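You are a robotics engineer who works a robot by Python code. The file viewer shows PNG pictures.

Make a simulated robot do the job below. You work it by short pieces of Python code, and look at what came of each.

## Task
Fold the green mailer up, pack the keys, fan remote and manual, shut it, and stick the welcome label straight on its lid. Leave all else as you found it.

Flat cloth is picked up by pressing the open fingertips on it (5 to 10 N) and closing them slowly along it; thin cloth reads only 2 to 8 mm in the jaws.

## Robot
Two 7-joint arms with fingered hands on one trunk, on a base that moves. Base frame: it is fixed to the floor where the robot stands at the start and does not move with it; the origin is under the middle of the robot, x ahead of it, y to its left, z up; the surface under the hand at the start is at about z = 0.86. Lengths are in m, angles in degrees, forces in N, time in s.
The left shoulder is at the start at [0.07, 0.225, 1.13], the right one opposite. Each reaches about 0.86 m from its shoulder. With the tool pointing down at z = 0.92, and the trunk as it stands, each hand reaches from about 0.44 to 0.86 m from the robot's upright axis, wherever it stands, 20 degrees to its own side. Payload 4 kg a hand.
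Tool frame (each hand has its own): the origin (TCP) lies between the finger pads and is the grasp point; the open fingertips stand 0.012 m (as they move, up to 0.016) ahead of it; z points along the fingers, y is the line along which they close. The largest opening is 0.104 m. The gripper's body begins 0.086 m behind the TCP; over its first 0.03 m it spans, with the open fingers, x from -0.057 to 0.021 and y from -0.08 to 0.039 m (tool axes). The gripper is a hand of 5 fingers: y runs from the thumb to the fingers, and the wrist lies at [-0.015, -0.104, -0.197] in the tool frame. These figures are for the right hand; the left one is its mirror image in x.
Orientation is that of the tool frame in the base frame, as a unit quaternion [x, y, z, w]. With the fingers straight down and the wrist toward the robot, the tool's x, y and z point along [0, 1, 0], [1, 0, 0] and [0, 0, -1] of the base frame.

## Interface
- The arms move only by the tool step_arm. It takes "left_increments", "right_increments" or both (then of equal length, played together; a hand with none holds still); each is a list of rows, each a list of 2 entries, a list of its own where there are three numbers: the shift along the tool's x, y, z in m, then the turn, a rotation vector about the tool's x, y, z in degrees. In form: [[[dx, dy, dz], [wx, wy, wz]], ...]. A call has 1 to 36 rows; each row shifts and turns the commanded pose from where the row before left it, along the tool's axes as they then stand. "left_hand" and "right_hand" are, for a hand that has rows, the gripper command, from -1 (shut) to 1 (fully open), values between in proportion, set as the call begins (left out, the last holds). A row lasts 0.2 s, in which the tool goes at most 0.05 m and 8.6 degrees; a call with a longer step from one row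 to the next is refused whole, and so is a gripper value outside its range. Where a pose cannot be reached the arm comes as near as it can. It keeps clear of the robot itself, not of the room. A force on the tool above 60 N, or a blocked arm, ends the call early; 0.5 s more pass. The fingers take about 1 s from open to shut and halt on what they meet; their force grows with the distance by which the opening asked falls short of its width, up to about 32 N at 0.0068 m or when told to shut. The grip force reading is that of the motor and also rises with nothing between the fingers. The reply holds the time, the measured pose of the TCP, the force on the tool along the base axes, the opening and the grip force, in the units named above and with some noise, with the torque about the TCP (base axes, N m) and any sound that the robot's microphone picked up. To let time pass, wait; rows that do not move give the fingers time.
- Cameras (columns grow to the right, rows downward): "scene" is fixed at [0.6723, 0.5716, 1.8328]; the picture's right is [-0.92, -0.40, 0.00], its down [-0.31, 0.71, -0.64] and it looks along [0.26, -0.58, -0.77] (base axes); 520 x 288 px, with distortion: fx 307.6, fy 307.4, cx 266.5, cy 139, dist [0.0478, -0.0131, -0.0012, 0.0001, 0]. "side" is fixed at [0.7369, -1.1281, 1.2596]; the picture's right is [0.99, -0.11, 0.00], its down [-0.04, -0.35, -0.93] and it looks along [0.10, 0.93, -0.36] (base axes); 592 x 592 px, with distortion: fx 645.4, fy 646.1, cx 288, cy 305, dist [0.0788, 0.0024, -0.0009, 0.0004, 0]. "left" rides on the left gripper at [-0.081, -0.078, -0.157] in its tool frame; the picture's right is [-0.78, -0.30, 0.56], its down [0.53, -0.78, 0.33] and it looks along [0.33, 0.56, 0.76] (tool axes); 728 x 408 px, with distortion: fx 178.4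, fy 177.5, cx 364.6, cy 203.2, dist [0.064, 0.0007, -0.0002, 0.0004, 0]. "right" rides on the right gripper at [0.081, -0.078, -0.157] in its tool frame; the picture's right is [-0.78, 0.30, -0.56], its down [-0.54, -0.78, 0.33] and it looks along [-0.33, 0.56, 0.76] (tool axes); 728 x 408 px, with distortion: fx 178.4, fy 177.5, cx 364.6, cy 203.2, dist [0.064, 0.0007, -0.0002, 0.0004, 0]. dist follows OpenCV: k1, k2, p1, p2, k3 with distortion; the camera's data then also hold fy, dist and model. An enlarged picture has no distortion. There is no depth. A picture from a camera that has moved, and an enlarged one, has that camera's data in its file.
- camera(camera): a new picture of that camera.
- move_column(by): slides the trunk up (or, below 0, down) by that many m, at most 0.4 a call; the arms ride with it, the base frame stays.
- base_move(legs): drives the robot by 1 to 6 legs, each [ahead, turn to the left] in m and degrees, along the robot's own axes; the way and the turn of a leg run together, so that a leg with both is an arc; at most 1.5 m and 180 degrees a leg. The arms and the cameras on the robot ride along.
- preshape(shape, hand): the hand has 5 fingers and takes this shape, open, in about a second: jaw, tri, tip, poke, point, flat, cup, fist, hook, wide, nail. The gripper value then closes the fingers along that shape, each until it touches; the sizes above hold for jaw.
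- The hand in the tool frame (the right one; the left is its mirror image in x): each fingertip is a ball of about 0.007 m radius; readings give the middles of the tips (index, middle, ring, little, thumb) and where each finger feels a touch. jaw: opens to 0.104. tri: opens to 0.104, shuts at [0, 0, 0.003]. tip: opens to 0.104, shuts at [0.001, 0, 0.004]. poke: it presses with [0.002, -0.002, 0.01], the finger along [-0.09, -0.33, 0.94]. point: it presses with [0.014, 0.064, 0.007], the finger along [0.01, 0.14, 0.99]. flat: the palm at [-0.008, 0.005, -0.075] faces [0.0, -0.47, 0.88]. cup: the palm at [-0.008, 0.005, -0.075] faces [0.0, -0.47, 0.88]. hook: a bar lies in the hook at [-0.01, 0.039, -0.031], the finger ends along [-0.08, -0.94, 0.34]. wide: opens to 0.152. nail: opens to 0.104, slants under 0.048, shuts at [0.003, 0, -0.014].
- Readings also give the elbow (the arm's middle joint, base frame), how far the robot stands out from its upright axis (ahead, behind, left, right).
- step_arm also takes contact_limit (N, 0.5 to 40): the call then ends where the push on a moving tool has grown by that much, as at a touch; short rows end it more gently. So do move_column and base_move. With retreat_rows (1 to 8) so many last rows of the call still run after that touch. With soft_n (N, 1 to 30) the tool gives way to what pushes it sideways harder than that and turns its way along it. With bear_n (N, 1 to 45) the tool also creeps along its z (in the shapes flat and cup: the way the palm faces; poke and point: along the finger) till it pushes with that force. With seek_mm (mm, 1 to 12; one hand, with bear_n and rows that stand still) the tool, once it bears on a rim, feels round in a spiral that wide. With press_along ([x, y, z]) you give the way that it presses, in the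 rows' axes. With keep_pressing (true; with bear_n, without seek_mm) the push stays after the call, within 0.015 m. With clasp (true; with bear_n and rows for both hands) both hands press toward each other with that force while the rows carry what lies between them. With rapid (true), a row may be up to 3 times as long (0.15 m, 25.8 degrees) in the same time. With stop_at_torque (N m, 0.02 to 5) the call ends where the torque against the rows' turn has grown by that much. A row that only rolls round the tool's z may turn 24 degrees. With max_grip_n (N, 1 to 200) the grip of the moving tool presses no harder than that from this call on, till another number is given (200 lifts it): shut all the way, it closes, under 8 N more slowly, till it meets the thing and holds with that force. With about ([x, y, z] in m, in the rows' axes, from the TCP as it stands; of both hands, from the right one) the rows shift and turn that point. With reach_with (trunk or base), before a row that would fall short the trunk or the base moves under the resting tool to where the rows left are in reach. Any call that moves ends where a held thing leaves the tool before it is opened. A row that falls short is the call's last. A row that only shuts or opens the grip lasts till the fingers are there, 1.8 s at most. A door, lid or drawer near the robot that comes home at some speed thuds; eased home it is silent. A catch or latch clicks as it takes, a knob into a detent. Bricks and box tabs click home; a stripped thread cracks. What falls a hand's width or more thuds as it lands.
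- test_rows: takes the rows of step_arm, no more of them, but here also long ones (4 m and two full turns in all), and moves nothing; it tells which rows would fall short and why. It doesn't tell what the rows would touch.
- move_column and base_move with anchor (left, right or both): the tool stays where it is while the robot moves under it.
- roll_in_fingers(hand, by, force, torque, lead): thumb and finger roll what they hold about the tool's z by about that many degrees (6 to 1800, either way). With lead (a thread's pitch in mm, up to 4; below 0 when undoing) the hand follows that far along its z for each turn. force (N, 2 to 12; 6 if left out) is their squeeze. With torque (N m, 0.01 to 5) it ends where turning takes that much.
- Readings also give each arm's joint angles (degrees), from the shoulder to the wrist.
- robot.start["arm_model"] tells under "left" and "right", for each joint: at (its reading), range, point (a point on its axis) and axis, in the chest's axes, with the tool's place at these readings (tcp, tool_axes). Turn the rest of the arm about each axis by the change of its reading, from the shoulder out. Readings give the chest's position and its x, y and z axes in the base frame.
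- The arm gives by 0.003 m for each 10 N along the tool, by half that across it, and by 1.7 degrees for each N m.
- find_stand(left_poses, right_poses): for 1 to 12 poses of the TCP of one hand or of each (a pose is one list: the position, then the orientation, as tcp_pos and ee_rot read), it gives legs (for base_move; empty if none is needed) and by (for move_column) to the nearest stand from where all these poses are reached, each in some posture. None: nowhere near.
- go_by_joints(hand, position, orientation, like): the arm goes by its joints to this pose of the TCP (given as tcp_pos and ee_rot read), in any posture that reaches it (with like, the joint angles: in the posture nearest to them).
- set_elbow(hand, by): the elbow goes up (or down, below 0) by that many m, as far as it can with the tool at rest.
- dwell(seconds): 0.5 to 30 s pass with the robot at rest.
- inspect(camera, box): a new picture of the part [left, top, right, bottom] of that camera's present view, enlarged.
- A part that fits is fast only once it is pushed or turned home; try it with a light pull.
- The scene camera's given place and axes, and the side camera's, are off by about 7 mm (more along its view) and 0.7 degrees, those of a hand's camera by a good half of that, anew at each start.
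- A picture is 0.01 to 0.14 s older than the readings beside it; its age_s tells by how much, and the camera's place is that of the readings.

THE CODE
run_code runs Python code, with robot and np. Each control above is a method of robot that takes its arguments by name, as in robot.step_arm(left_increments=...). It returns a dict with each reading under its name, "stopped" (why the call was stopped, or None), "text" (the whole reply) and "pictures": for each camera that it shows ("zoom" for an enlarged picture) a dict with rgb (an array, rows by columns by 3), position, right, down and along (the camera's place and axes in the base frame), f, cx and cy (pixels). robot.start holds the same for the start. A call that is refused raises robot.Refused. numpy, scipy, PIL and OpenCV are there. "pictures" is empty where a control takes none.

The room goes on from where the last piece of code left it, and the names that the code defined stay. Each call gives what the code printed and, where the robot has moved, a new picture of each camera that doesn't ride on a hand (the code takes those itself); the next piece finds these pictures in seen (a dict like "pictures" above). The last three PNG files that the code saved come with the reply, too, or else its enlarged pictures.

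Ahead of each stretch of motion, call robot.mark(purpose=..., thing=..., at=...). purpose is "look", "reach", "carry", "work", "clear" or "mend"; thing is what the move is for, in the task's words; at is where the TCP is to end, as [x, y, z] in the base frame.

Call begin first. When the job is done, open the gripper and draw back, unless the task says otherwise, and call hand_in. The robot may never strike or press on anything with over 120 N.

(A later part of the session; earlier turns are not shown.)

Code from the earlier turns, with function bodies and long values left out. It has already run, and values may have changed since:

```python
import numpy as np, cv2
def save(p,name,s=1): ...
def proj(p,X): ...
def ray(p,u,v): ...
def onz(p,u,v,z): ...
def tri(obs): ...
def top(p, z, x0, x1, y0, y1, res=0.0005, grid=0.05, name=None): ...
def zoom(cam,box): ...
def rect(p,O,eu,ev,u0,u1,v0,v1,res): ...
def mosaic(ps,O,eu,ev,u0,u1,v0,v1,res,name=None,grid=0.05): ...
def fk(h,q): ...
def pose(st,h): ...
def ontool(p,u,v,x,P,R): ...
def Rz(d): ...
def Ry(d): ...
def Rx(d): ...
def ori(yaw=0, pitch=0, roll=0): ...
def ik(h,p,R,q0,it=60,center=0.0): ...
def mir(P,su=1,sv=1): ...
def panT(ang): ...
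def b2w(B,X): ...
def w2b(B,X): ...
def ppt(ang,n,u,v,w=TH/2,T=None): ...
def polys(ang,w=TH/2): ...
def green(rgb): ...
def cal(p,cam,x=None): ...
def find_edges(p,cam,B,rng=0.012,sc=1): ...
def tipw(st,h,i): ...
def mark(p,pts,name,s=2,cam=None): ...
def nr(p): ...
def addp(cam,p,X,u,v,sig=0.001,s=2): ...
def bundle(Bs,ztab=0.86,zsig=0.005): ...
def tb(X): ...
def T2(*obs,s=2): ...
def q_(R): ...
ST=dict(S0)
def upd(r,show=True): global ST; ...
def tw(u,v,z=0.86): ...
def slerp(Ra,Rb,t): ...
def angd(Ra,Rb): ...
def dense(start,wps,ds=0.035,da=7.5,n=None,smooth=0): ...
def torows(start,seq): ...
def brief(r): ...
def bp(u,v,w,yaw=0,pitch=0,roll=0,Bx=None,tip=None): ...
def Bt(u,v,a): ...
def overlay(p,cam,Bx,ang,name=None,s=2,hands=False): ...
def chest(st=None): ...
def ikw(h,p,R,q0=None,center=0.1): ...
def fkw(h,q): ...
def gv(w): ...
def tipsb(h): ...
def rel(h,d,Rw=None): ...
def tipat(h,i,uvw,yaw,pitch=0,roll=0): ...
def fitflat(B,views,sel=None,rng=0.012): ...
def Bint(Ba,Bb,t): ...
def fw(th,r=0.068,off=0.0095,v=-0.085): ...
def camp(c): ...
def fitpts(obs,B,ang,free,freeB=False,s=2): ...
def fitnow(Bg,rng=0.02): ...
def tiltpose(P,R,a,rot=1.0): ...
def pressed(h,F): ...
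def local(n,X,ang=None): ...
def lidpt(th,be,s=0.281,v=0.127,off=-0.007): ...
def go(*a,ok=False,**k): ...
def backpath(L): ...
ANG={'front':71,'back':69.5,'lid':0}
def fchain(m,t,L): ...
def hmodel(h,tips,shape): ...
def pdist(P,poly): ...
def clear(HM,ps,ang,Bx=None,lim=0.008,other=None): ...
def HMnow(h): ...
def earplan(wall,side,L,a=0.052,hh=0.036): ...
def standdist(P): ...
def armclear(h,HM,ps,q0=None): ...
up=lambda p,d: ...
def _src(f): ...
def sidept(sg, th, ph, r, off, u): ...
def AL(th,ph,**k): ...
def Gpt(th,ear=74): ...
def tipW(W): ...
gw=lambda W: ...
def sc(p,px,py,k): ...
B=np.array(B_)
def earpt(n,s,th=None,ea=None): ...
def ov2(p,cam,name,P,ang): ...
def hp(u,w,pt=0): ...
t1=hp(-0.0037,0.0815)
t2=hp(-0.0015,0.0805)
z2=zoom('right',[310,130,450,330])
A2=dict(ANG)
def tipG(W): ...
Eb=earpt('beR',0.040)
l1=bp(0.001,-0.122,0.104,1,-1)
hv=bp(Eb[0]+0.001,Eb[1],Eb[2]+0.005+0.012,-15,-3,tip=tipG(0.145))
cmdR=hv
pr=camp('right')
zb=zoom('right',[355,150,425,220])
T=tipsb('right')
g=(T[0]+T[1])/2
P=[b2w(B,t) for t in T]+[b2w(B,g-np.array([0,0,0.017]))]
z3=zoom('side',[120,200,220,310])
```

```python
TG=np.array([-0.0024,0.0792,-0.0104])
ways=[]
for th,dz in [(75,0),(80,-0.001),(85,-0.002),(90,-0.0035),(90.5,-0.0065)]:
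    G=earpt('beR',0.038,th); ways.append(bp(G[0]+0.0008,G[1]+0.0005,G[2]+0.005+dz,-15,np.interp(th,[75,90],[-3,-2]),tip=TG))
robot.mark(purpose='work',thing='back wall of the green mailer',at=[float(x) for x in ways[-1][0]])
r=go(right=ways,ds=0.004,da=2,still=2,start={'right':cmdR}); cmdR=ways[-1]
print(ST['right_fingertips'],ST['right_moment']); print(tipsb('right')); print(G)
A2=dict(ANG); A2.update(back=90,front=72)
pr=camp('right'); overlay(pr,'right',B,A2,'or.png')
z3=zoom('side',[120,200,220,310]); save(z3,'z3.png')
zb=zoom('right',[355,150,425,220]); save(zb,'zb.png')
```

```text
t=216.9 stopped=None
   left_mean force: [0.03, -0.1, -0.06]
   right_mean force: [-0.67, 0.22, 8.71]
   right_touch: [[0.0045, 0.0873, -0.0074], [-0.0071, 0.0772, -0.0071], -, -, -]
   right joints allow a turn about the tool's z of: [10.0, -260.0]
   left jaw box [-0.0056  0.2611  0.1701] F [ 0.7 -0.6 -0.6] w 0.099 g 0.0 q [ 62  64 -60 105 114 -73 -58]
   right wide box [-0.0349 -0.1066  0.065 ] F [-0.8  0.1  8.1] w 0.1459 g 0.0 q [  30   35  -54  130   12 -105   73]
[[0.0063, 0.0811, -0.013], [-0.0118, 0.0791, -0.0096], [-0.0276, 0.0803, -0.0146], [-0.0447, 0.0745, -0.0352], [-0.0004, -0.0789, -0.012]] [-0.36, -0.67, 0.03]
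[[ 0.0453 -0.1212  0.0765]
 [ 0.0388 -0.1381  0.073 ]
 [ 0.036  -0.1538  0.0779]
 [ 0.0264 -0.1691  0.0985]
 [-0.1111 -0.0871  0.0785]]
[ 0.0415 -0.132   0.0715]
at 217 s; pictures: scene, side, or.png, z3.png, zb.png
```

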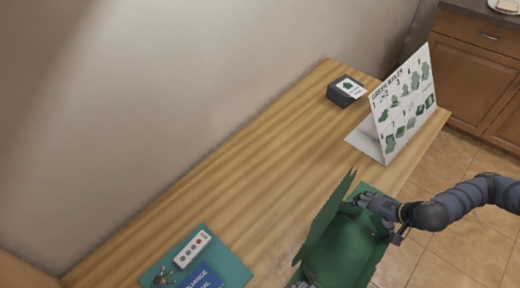

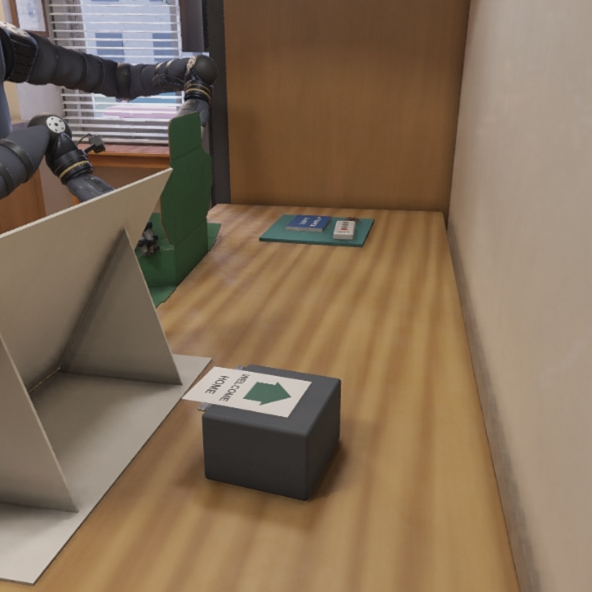

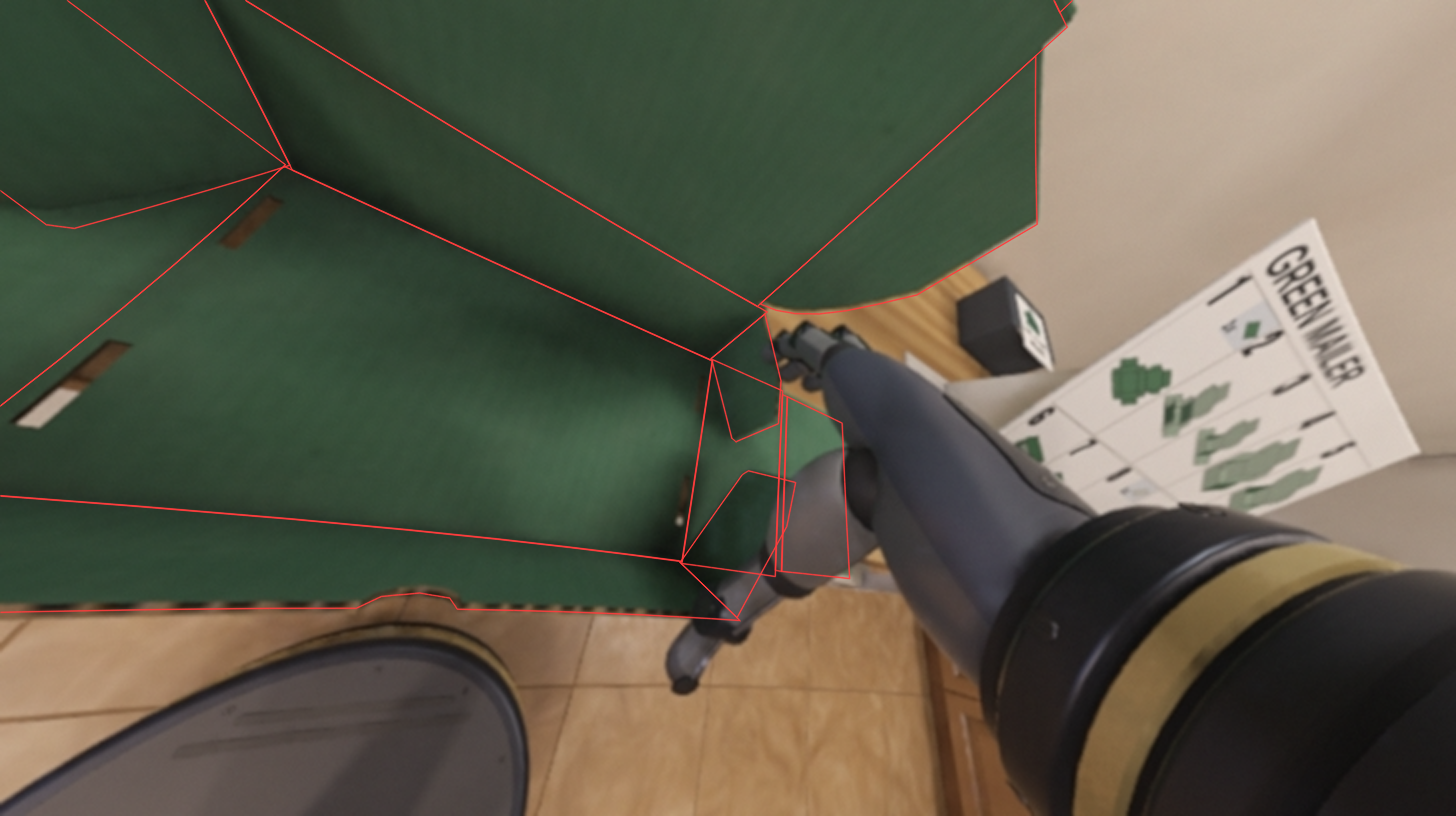

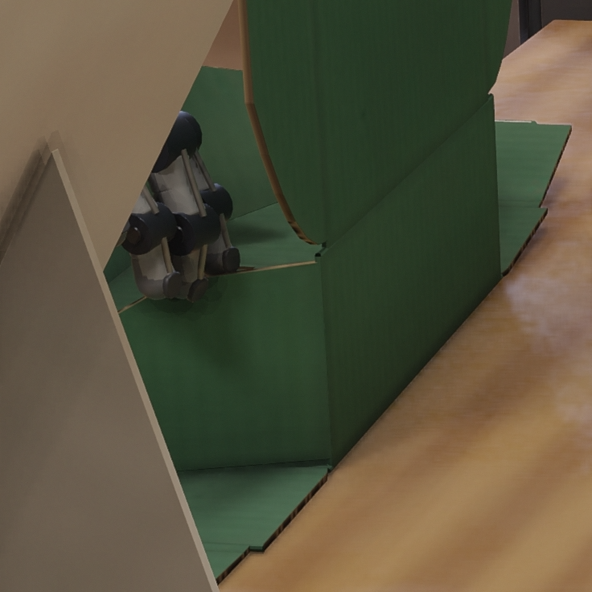

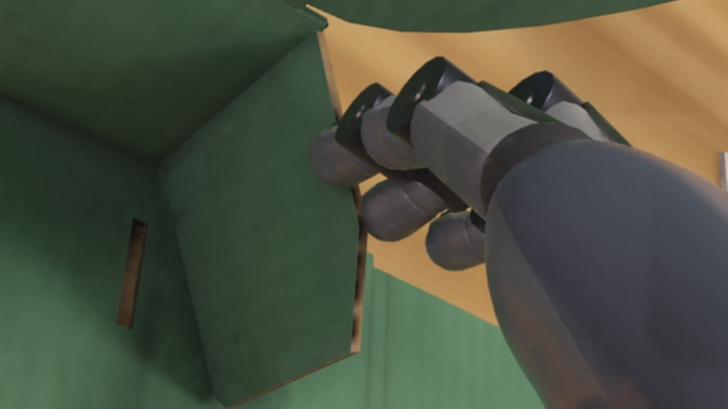

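```python
pl=camp('left'); overlay(pl,'left',B,A2,'ol.png')
z1=zoom('left',[320,150,450,270]); save(z1,'z1.png')
z2=zoom('right',[0,20,200,220]); save(z2,'z2.png')
```

```text
at 217 s; pictures: ol.png, z1.png, z2.png
```

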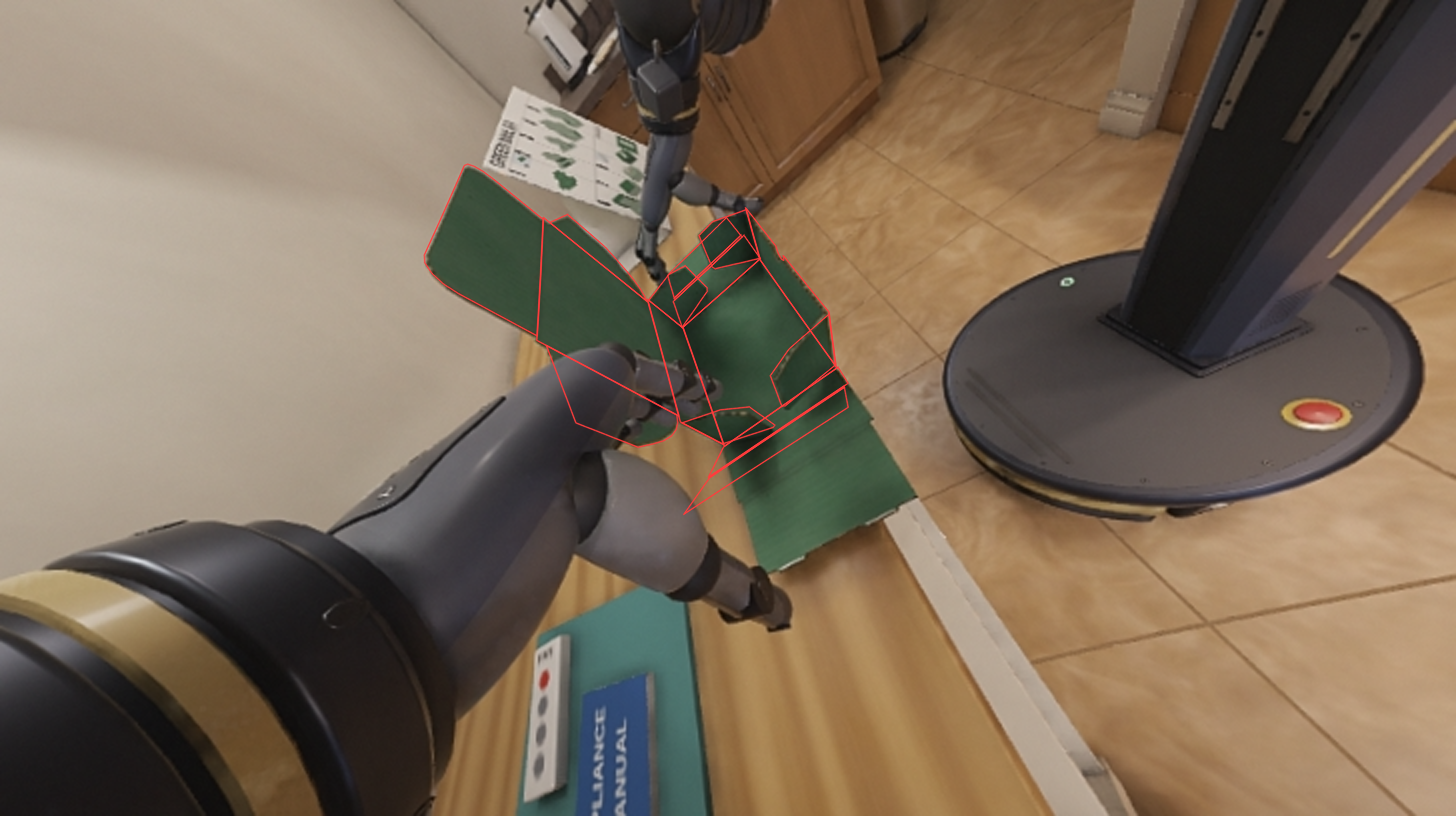

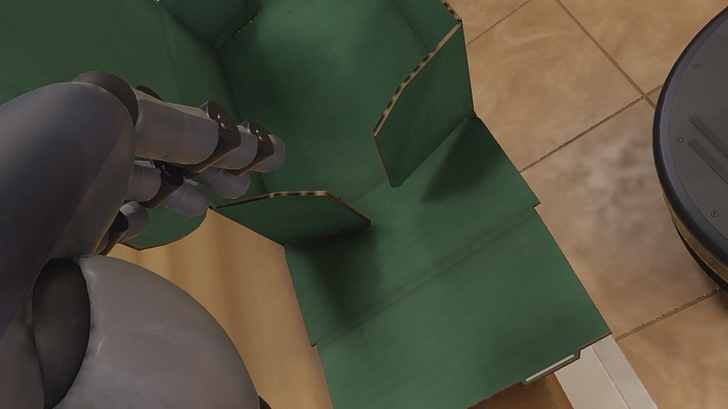

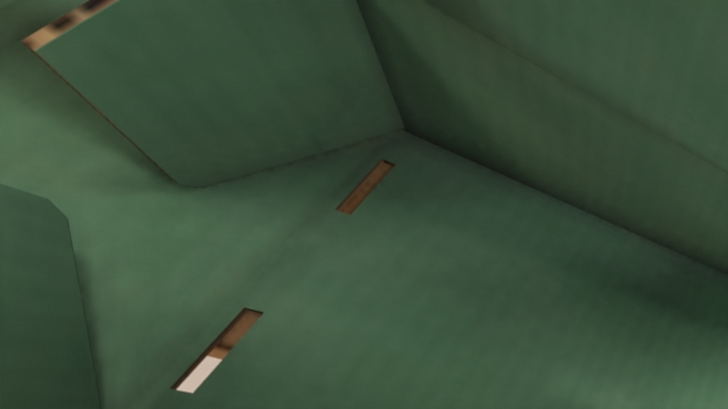

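```python
ways=[]
for th,dz in [(88,-0.005),(84,-0.004),(79,-0.003)]:
    G=earpt('beR',0.038,th); ways.append(bp(G[0]+0.0008,G[1]+0.0005,G[2]+0.005+dz,-15,np.interp(th,[75,90],[-3,-2]),tip=TG))
TFl=np.array([0.0025,0.028,0.007])   # between left index and middle tips, jaw at ~0.042
lw=[bp(-0.012,0.275,0.15,-90,12,tip=TFl),bp(-0.012,0.292,0.105,-90,24,tip=TFl)]
robot.mark(purpose='reach',thing='left side wall of the green mailer',at=[float(x) for x in lw[-1][0]])
r=go(right=ways,left=lw,ds=0.014,da=4,still=2,start={'right':cmdR},left_hand=gv(0.042)); cmdR=ways[-1]; cmdL=lw[-1]
print(ST['left_fingertips']); print(tipsb('left')); print(tipsb('right'))
A2=dict(ANG); A2.update(back=79,front=72,outL=29,beL=66,feL=66)
pl=camp('left'); overlay(pl,'left',B,A2,'ol.png')
pr=camp('right'); overlay(pr,'right',B,A2,'or.png')
```

```text
t=220.3 stopped=None
   left_mean force: [0.05, 0.15, -0.21]
   right_mean force: [-0.43, -0.43, 3.81]
   right_touch: [[0.004, 0.0856, -0.007], -, -, -, -]
   left joints allow a turn about the tool's z of: [110.0, -50.0]
   right joints allow a turn about the tool's z of: [10.0, -250.0]
   left jaw box [-0.0164  0.3181  0.1013] F [0.1 0.1 0.4] w 0.0429 g 0.0 q [ 42  71 -55  90 138 -69 -92]
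   right wide box [-0.0187 -0.1073  0.0734] F [0.2 0.6 2.9] w 0.1458 g 0.1 q [  33   34  -52  128   16 -105   72]
[[-0.0065, 0.0286, 0.005], [0.0114, 0.0278, 0.0041], [0.027, 0.0294, 0.0001], [0.0429, 0.03, -0.0122], [0.0002, -0.0292, 0.0036]]
[[-0.0229  0.2899  0.1084]
 [-0.005   0.291   0.1088]
 [ 0.0106  0.2912  0.1131]
 [ 0.0265  0.2956  0.1245]
 [-0.0163  0.3433  0.0861]]
[[ 0.0606 -0.1219  0.081 ]
 [ 0.0558 -0.1385  0.0801]
 [ 0.0524 -0.1548  0.0843]
 [ 0.0433 -0.1701  0.1051]
 [-0.0945 -0.0877  0.089 ]]
at 220 s; pictures: scene, side, ol.png, or.png
```

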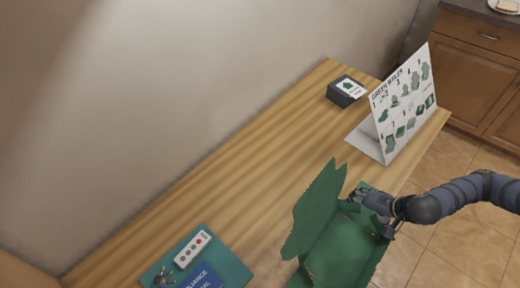

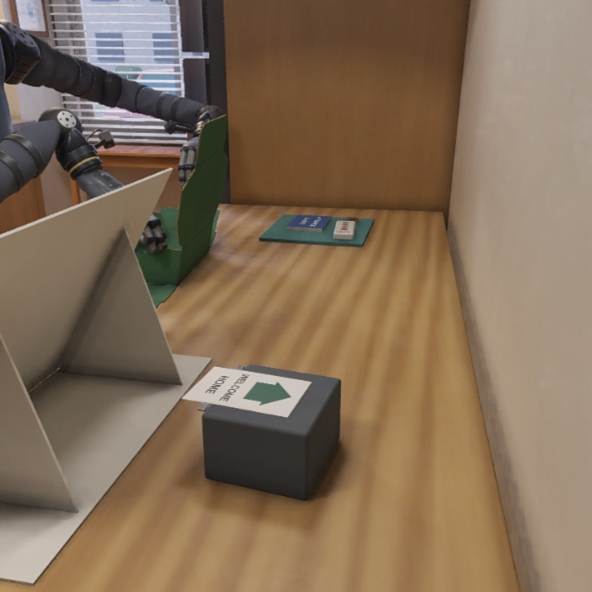

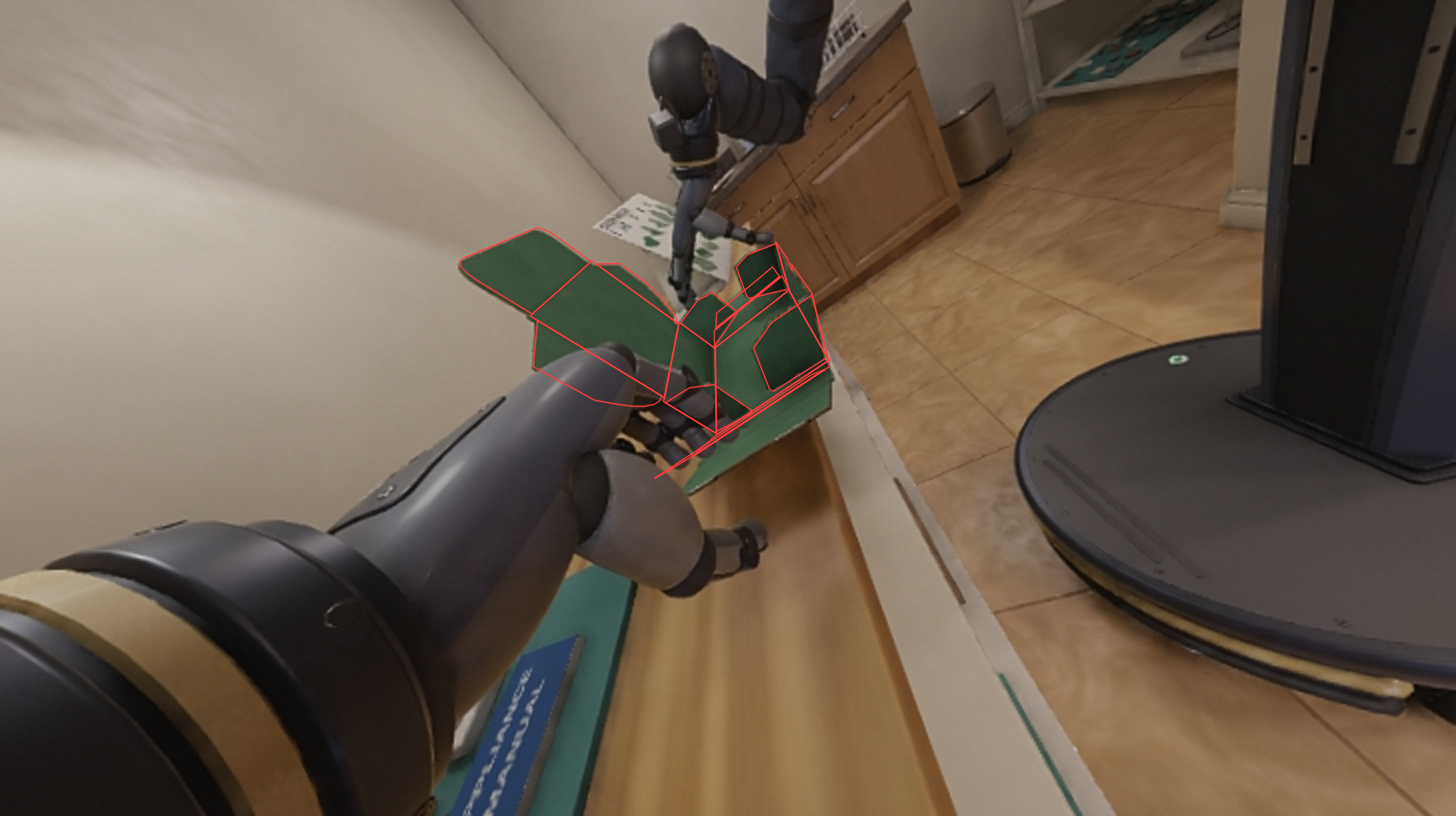

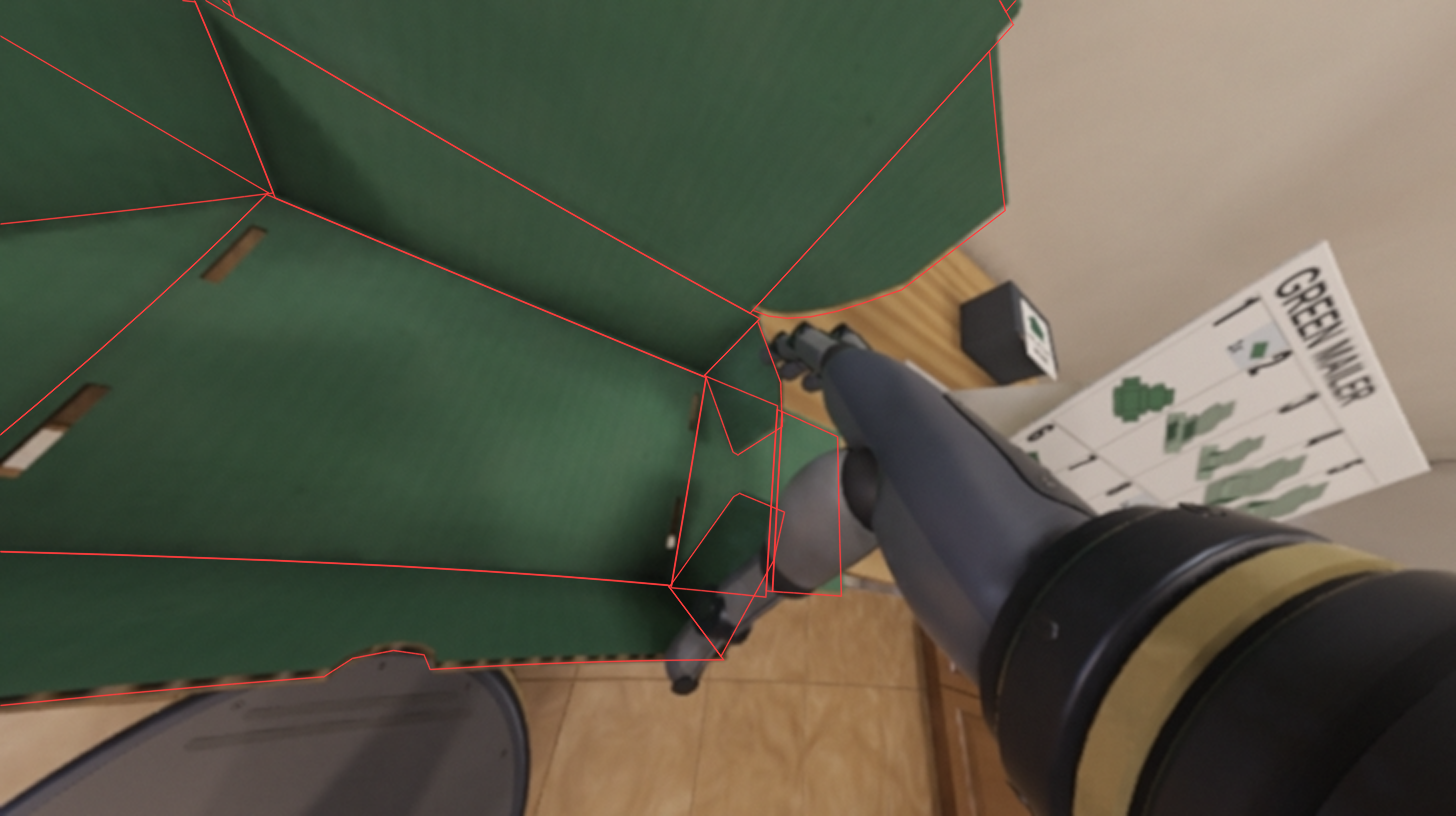

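```python
ob=[('left',pl,(830,408),'inL',-0.0712,0.275,0.0015),('left',pl,(688,494),'inL',0.0712,0.275,0.0015),('left',pl,(832,379),'outL',-0.078,0.1955,0.0015)]
a3,_=fitpts(ob,B,A2,['outL','spL'])
print(ppt(a3,'inL',0,0.275))
ANG.update(back=79,front=72,outL=a3['outL'],spL=a3['spL'],beL=66,feL=66)
HJl=HMnow('left'); oth=(HMnow('right'),pose(ST,'right'))
TFl=np.array([0.0025,0.0282,0.0046])
th0=a3['outL']
for th,r_,off,pt in [(th0,0.095,0.020,34),(th0,0.066,0.012,36),(th0+6,0.064,0.0085,36),(35,0.064,0.0085,32),(50,0.064,0.0085,26),(70,0.062,0.0085,18),(90,0.060,0.0085,12)]:
    X=sidept(1,th,4,r_,off,-0.012); ps_=bp(*X,-90,pt,tip=TFl)
    print(round(th),np.round(X,4),clear(HJl,ps_,AL(th,4),lim=0.012,other=oth), ikw('left',ps_[0],ps_[1])[1:3])
```

```text
{'outL': np.float64(21.2), 'spL': np.float64(2.7)} [  0.6088   0.1532   0.86   -14.0764] res mm [ 2.5 13.4  3.7]
[0.     0.263  0.0615]
21 [-0.012   0.2849  0.0514]  (np.float64(1.1875797830680227e-05), np.float64(22.32450490533654))
21 [-0.012   0.2552  0.0462] index2-inL:-7 middle3-inL:-7 ring3-inL:-7 index3-inL:-7 little3-inL:-6 middle2-inL:-4 ring2-inL:-2 thumb3-table:5 little2-inL:6 (np.float64(1.256400180561111e-05), np.float64(22.509501974356454))
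27 [-0.012   0.2463  0.0622] index3-inL:-7 little3-inL:-7 middle3-inL:-7 ring3-inL:-7 index2-inL:-5 middle2-inL:-1 ring2-inL:-0 little2-inL:7 (np.float64(1.2457414874332643e-05), np.float64(22.39504128999411))
35 [-0.012   0.2369  0.0789] index3-inL:-7 little3-inL:-7 middle3-inL:-7 ring3-inL:-7 index2-inL:-6 middle2-inL:-2 ring2-inL:-1 little2-inL:7 (np.float64(7.494075257480129e-06), np.float64(24.547769240580777))
50 [-0.012   0.2128  0.1068] index2-inL:-8 index3-inL:-7 middle3-inL:-7 ring3-inL:-7 little3-inL:-5 ring2-inL:-3 middle2-inL:-3 little2-inL:7 (np.float64(4.3302213453774355e-08), np.float64(29.97037993095364))
70 [-0.012   0.1706  0.1306] index2-inL:-7 middle3-inL:-7 ring3-inL:-7 index3-inL:-7 ring2-inL:-6 middle2-inL:-6 little3-inL:-2 little2-inL:7 (np.float64(1.197396087696906e-16), np.float64(38.14193857268167))
90 [-0.012   0.1235  0.1385] middle2-inL:-8 middle3-inL:-7 ring2-inL:-6 ring3-inL:-5 index2-inL:-3 index3-inL:-3 little3-inL:3 little2-inL:8 (np.float64(2.4366614652065105e-16), np.float64(34.3173423053712))
at 220 s; pictures: none, as the robot has not moved
```

```python
N,C,r_=HJl
for n in ('index1','index2','index3','thumb1','thumb2','thumb3'):
    idx=[i for i,x in enumerate(N) if x==n]; print(n,np.round(C[idx[0]],4),np.round(C[idx[-1]],4),np.round(r_[idx[0]],4))
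z1=zoom('left',[300,160,400,300]); save(z1,'z1.png',2)
z3=zoom('side',[160,110,230,200]); save(z3,'z3.png')
```

```text
index1 [-0.009  0.028 -0.079] [-0.0076  0.0388 -0.0343] 0.009
index2 [-0.0076  0.0388 -0.0343] [-0.007   0.0354 -0.0105] 0.008
index3 [-0.007   0.0354 -0.0105] [-0.0065  0.0286  0.005 ] 0.007
thumb1 [ 0.   -0.03 -0.09] [ 0.0001 -0.0307 -0.0526] 0.016
thumb2 [ 0.0001 -0.0307 -0.0526] [ 0.0002 -0.0324 -0.0179] 0.011
thumb3 [ 0.0002 -0.0324 -0.0179] [ 0.0002 -0.0292  0.0036] 0.008
at 220 s; pictures: z1.png, z3.png
```

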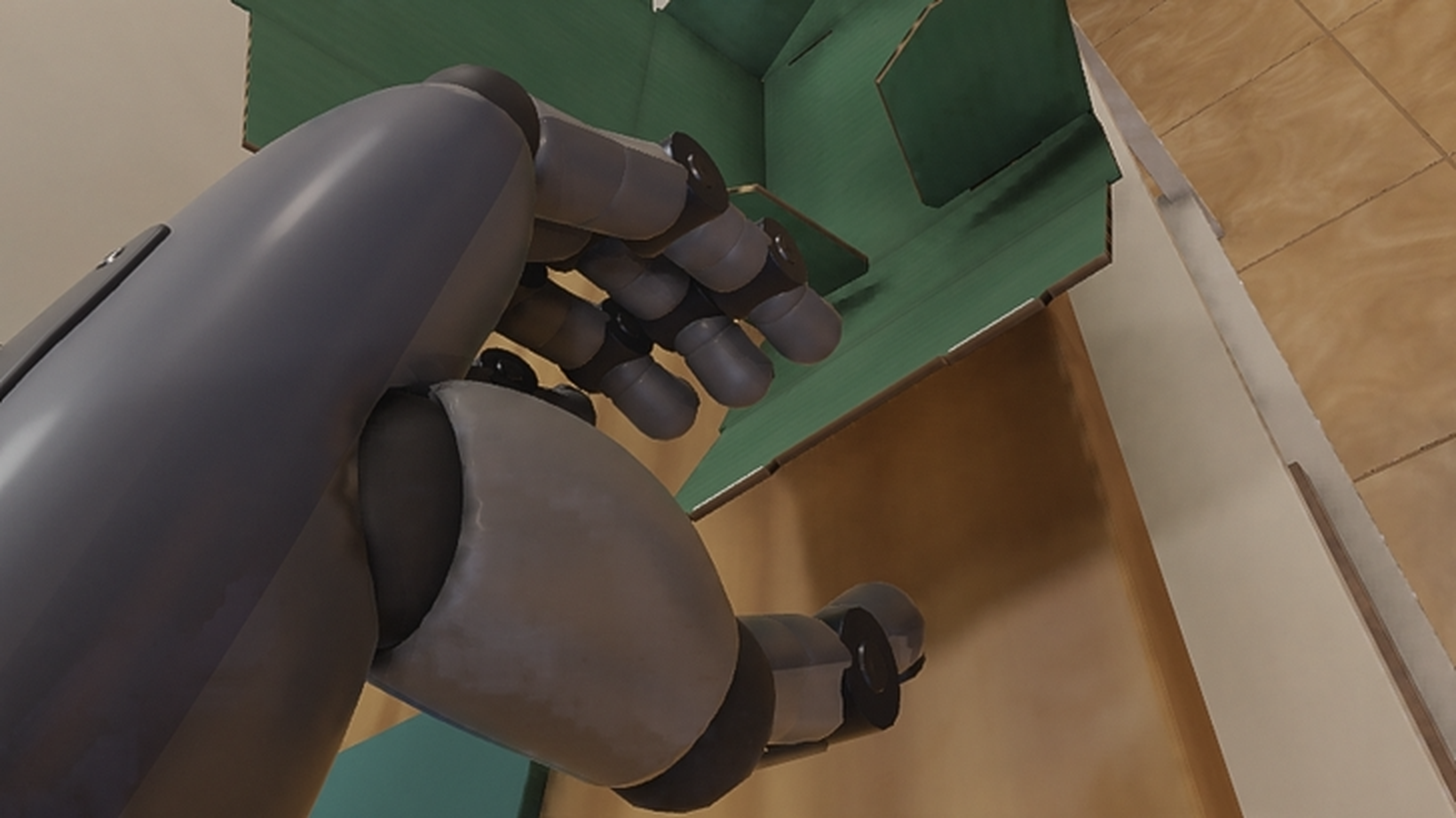

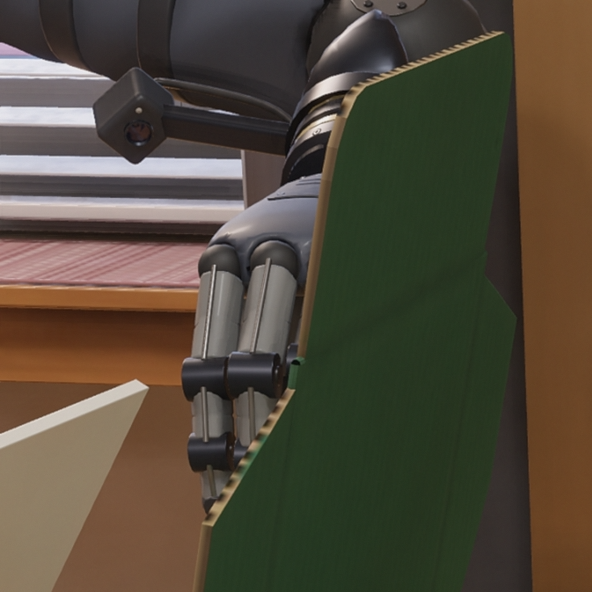

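```python
TTj=np.array([0.0002,-0.0292,0.0036])
plan=[(21,0.092,0.020,30),(21,0.069,0.019,33),(28,0.067,0.014,33),(40,0.067,0.011,31),(55,0.067,0.0085,27),(72,0.067,0.008,21),(90,0.067,0.008,15)]
ways=[]
for th,r_,off,pt in plan:
    X=sidept(1,th,3,r_,off,-0.012); ps_=bp(*X,-88,pt,tip=TTj); ways.append(ps_)
    print(round(th),np.round(X,4),clear(HJl,ps_,AL(th,3),lim=0.012,other=oth))
robot.mark(purpose='work',thing='left side wall of the green mailer',at=[float(x) for x in ways[-1][0]])
r=go(left=ways,ds=0.013,still=2,start={'left':cmdL}); cmdL=ways[-1]
A2=AL(90,3,beL=90,feL=90)
pl=camp('left'); overlay(pl,'left',B,A2,'ol.png')
pr=camp('right'); overlay(pr,'right',B,A2,'or.png')
```

```text
21 [-0.012   0.2827  0.0479] 
21 [-0.012   0.2612  0.0395] thumb3-inL:4 thumb2-inL:4
28 [-0.012   0.2513  0.0598] thumb3-inL:0 thumb2-inL:2
40 [-0.012   0.2342  0.0882] thumb3-inL:-0 thumb2-inL:3
55 [-0.012   0.2057  0.1164] thumb3-inL:-1 thumb2-inL:4
72 [-0.012   0.1679  0.1369] thumb3-inL:-2 thumb2-inL:6
90 [-0.012   0.1236  0.1453] thumb3-inL:-2 thumb2-inL:9
t=226.1 stopped=None
   left_mean force: [-0.15, 0.36, -0.14]
   left_touch: [-, -, -, -, [0.0, -0.0219, 0.0069]]
   right_mean force: [-0.82, -0.31, 3.79]
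   right_touch: [[0.0039, 0.0851, -0.0069], -, -, -, -]
   left joints allow a turn about the tool's z of: [160.0, -170.0]
   left jaw box [-0.0113  0.0957  0.1564] F [-0.3  0.7  0.1] w 0.0423 g 0.0 q [ 64  50 -72 111 105 -50 -40]
   right wide box [-0.0186 -0.1077  0.0734] F [-1.3 -0.1  3.4] w 0.1457 g 0.1 q [  33   34  -52  128   16 -105   72]
at 226 s; pictures: scene, side, ol.png, or.png
```

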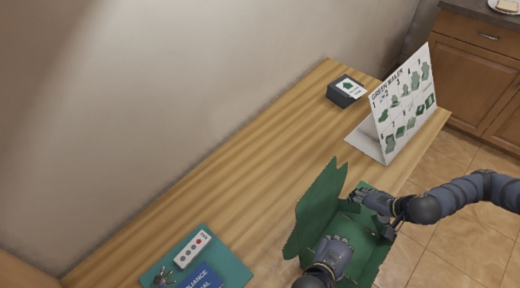

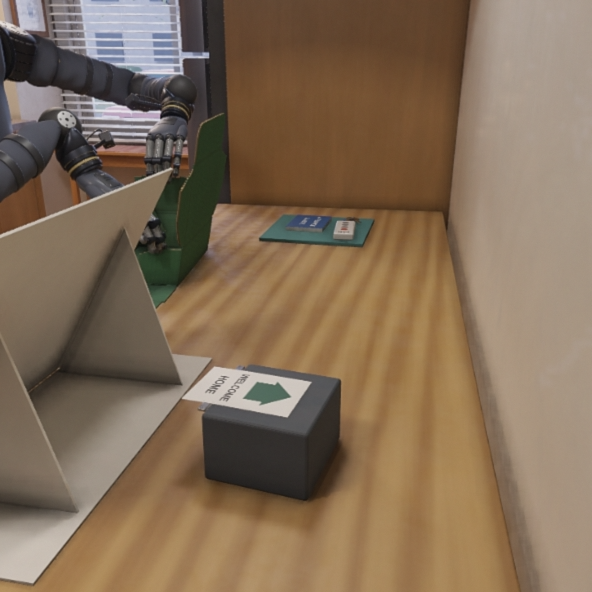

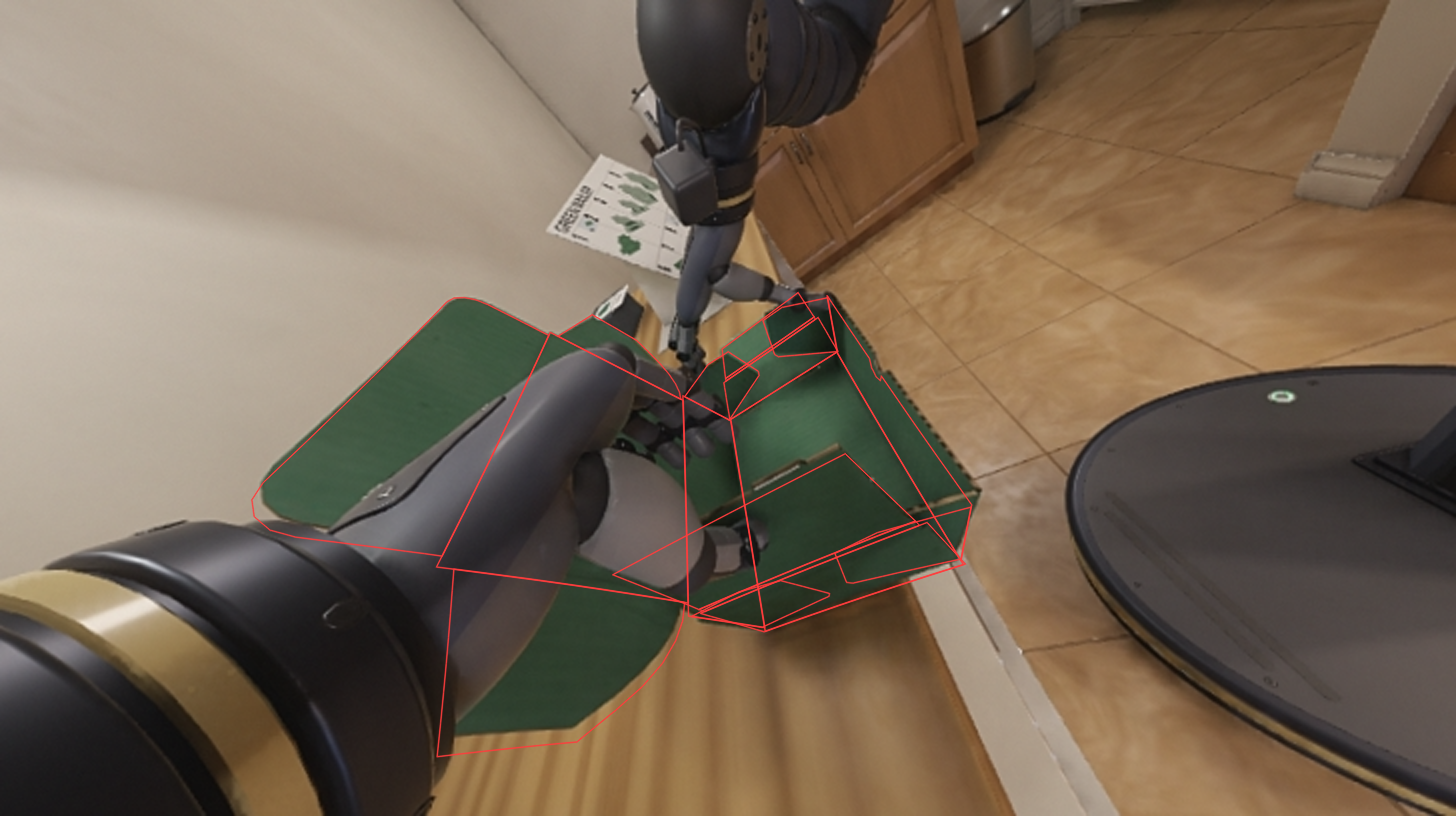

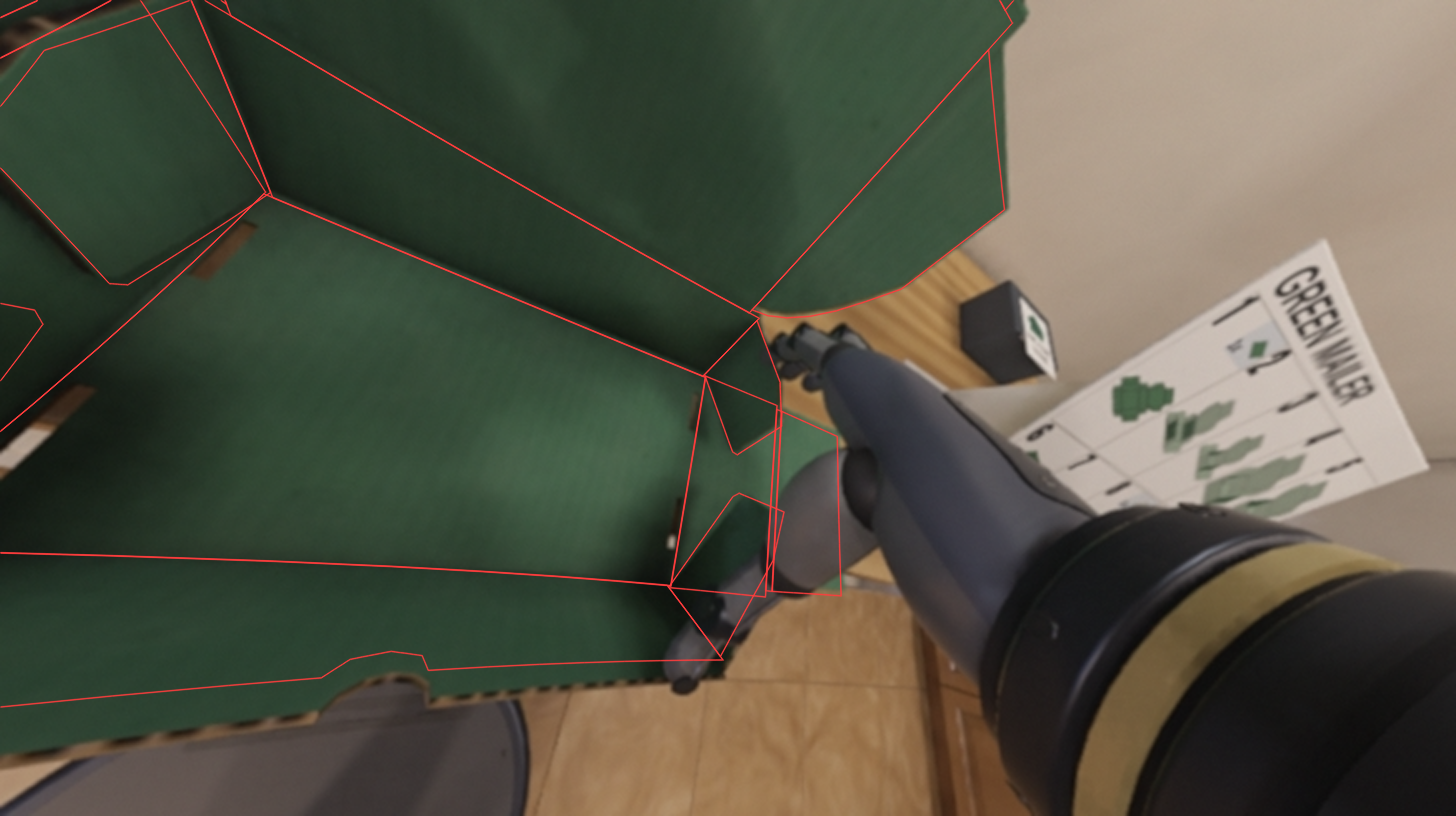

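```python
z2=zoom('right',[290,170,420,360]); save(z2,'z2.png',2)
z1=zoom('left',[390,200,510,320]); save(z1,'z1.png',2)
z3=zoom('side',[120,200,220,310]); save(z3,'z3.png')
```

```text
at 226 s; pictures: z2.png, z1.png, z3.png
```

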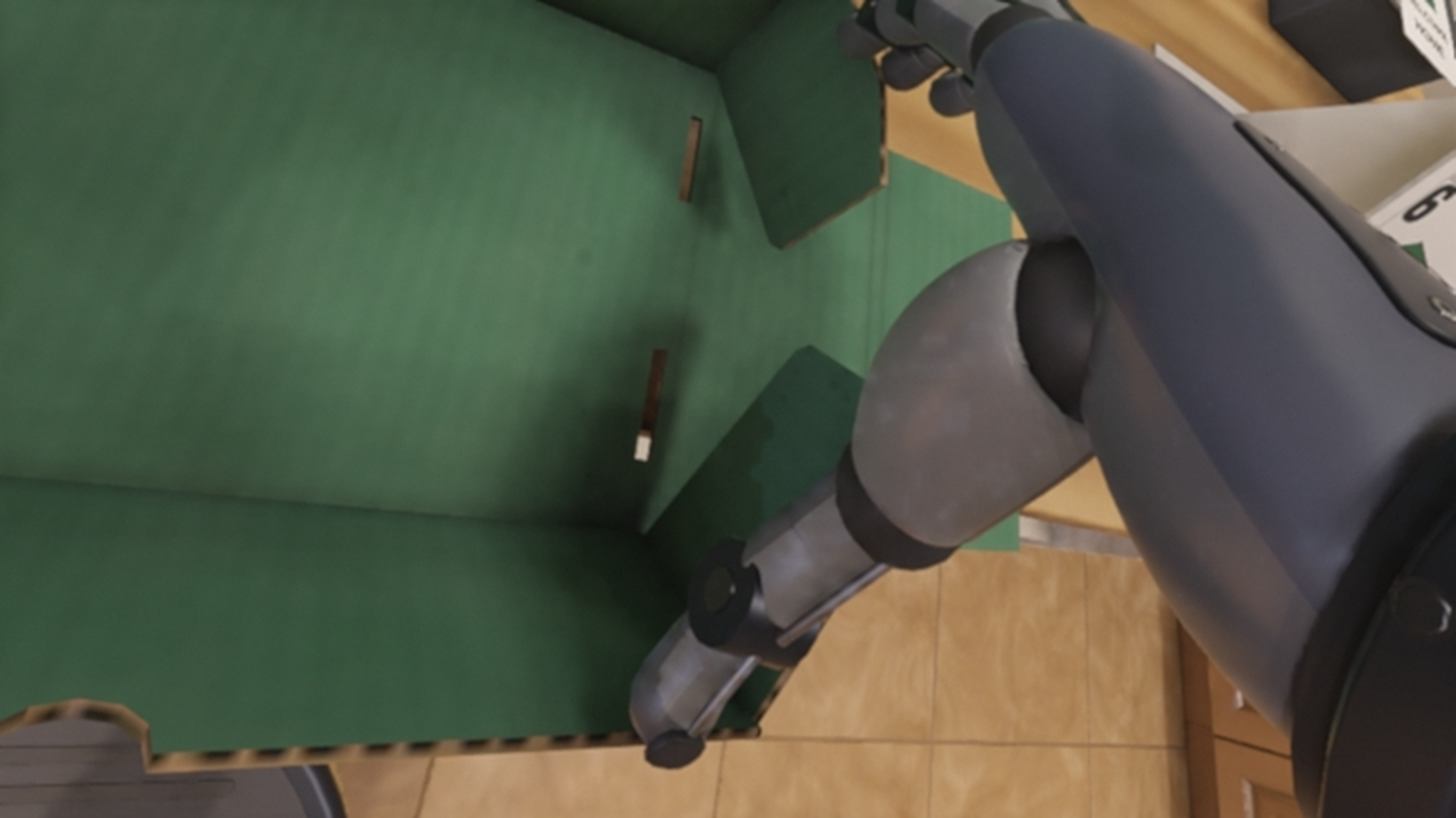

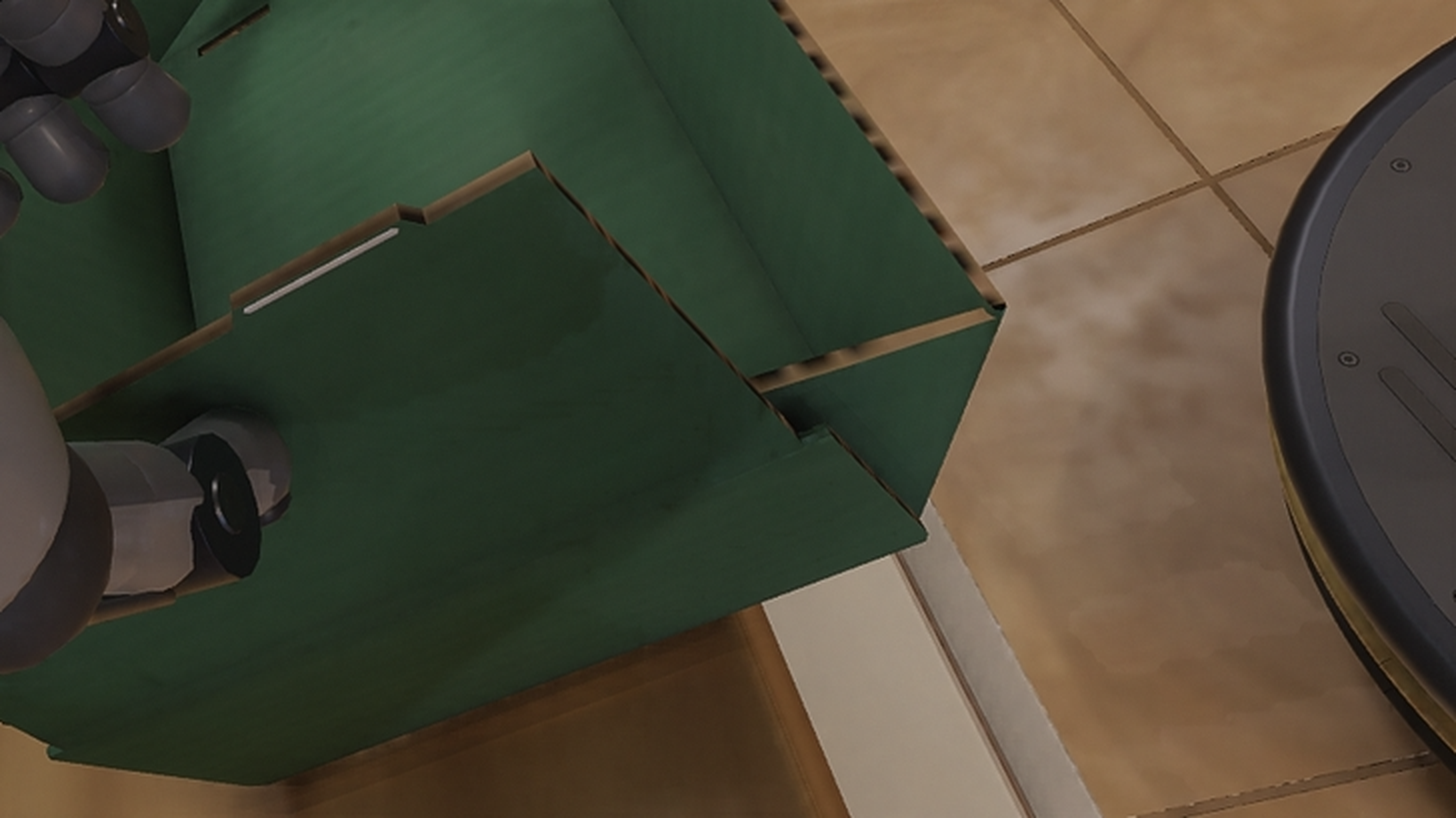

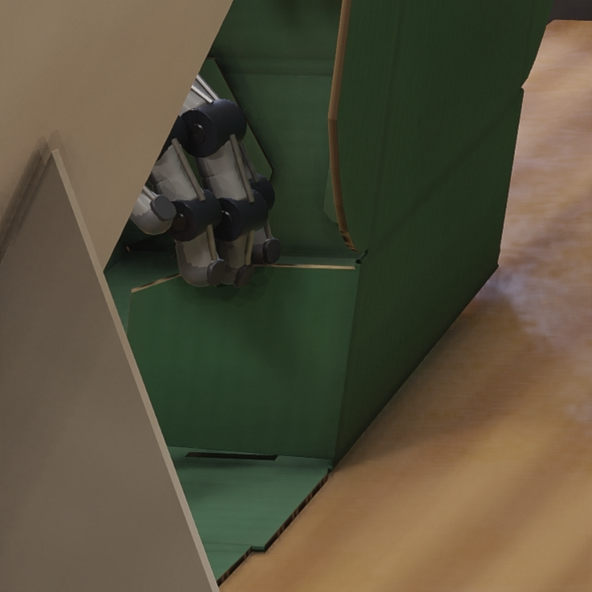

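```python
ob=[('right',z2,(759,734),'front',-0.152,-0.1165,0.0015),('right',z2,(148,762),'front',-0.152,-0.011,0.0015),('right',z2,(651,405),'floor',-0.041,-0.1128,0.003),('right',z2,(691,158),'floor',0.041,-0.1128,0.003)]
a4,_=fitpts(ob,B,ANG,['front'])
print(ppt(a4,'front',-0.152,-0.09,0.0))
ANG.update(front=a4['front'],outL=90,feL=90,beL=90)
def thumb_of(ps_,W):
    y=-(W+0.0135)/2; z=np.interp(W,[0.095,0.119,0.138,0.1458,0.152],[0.0024,-0.0024,-0.0096,-0.012,-0.0144])
    return w2b(B,ps_[0]+ps_[1]@np.array([0,y,z]))
G=earpt('beR',0.038,90.5)
for W,yw,pt in [(0.1458,-15,-2),(0.152,-13,-2),(0.152,-13,2),(0.152,-20,4),(0.142,-20,5),(0.132,-20,7)]:
    ps_=bp(G[0]+0.0008,G[1]+0.0005,G[2]+0.005-0.004,yw,pt,tip=tipG(W)); q,e,m=ikw('right',ps_[0],ps_[1])[:3]
    print(W,yw,pt,thumb_of(ps_,W).round(4),np.round(q),round(m,1))
```

```text
{'front': np.float64(66.2)} [  0.6088   0.1532   0.86   -14.0764] res mm [3.2 3.8 1.8 2.1]
[-0.1085 -0.09    0.0697]
0.1458 -15 -2 [-0.1109 -0.0881  0.0788] [  35.   38.  -59.  130.   16. -104.   77.] 11.2
0.152 -13 -2 [-0.1184 -0.0921  0.0789] [  34.   39.  -58.  131.   16. -102.   76.] 13.0
0.152 -13 2 [-0.1184 -0.0921  0.0674] [  31.   39.  -59.  131.    9. -101.   76.] 12.6
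0.152 -20 4 [-0.1122 -0.0729  0.0616] [  30.   33.  -60.  129.    2. -107.   80.] 8.3
0.142 -20 5 [-0.1026 -0.0764  0.06  ] [  31.   33.  -60.  129.    2. -106.   79.] 8.6
0.132 -20 7 [-0.0929 -0.0799  0.0563] [  30.   33.  -60.  129.   -1. -106.   79.] 9.2
at 226 s; pictures: none, as the robot has not moved
```

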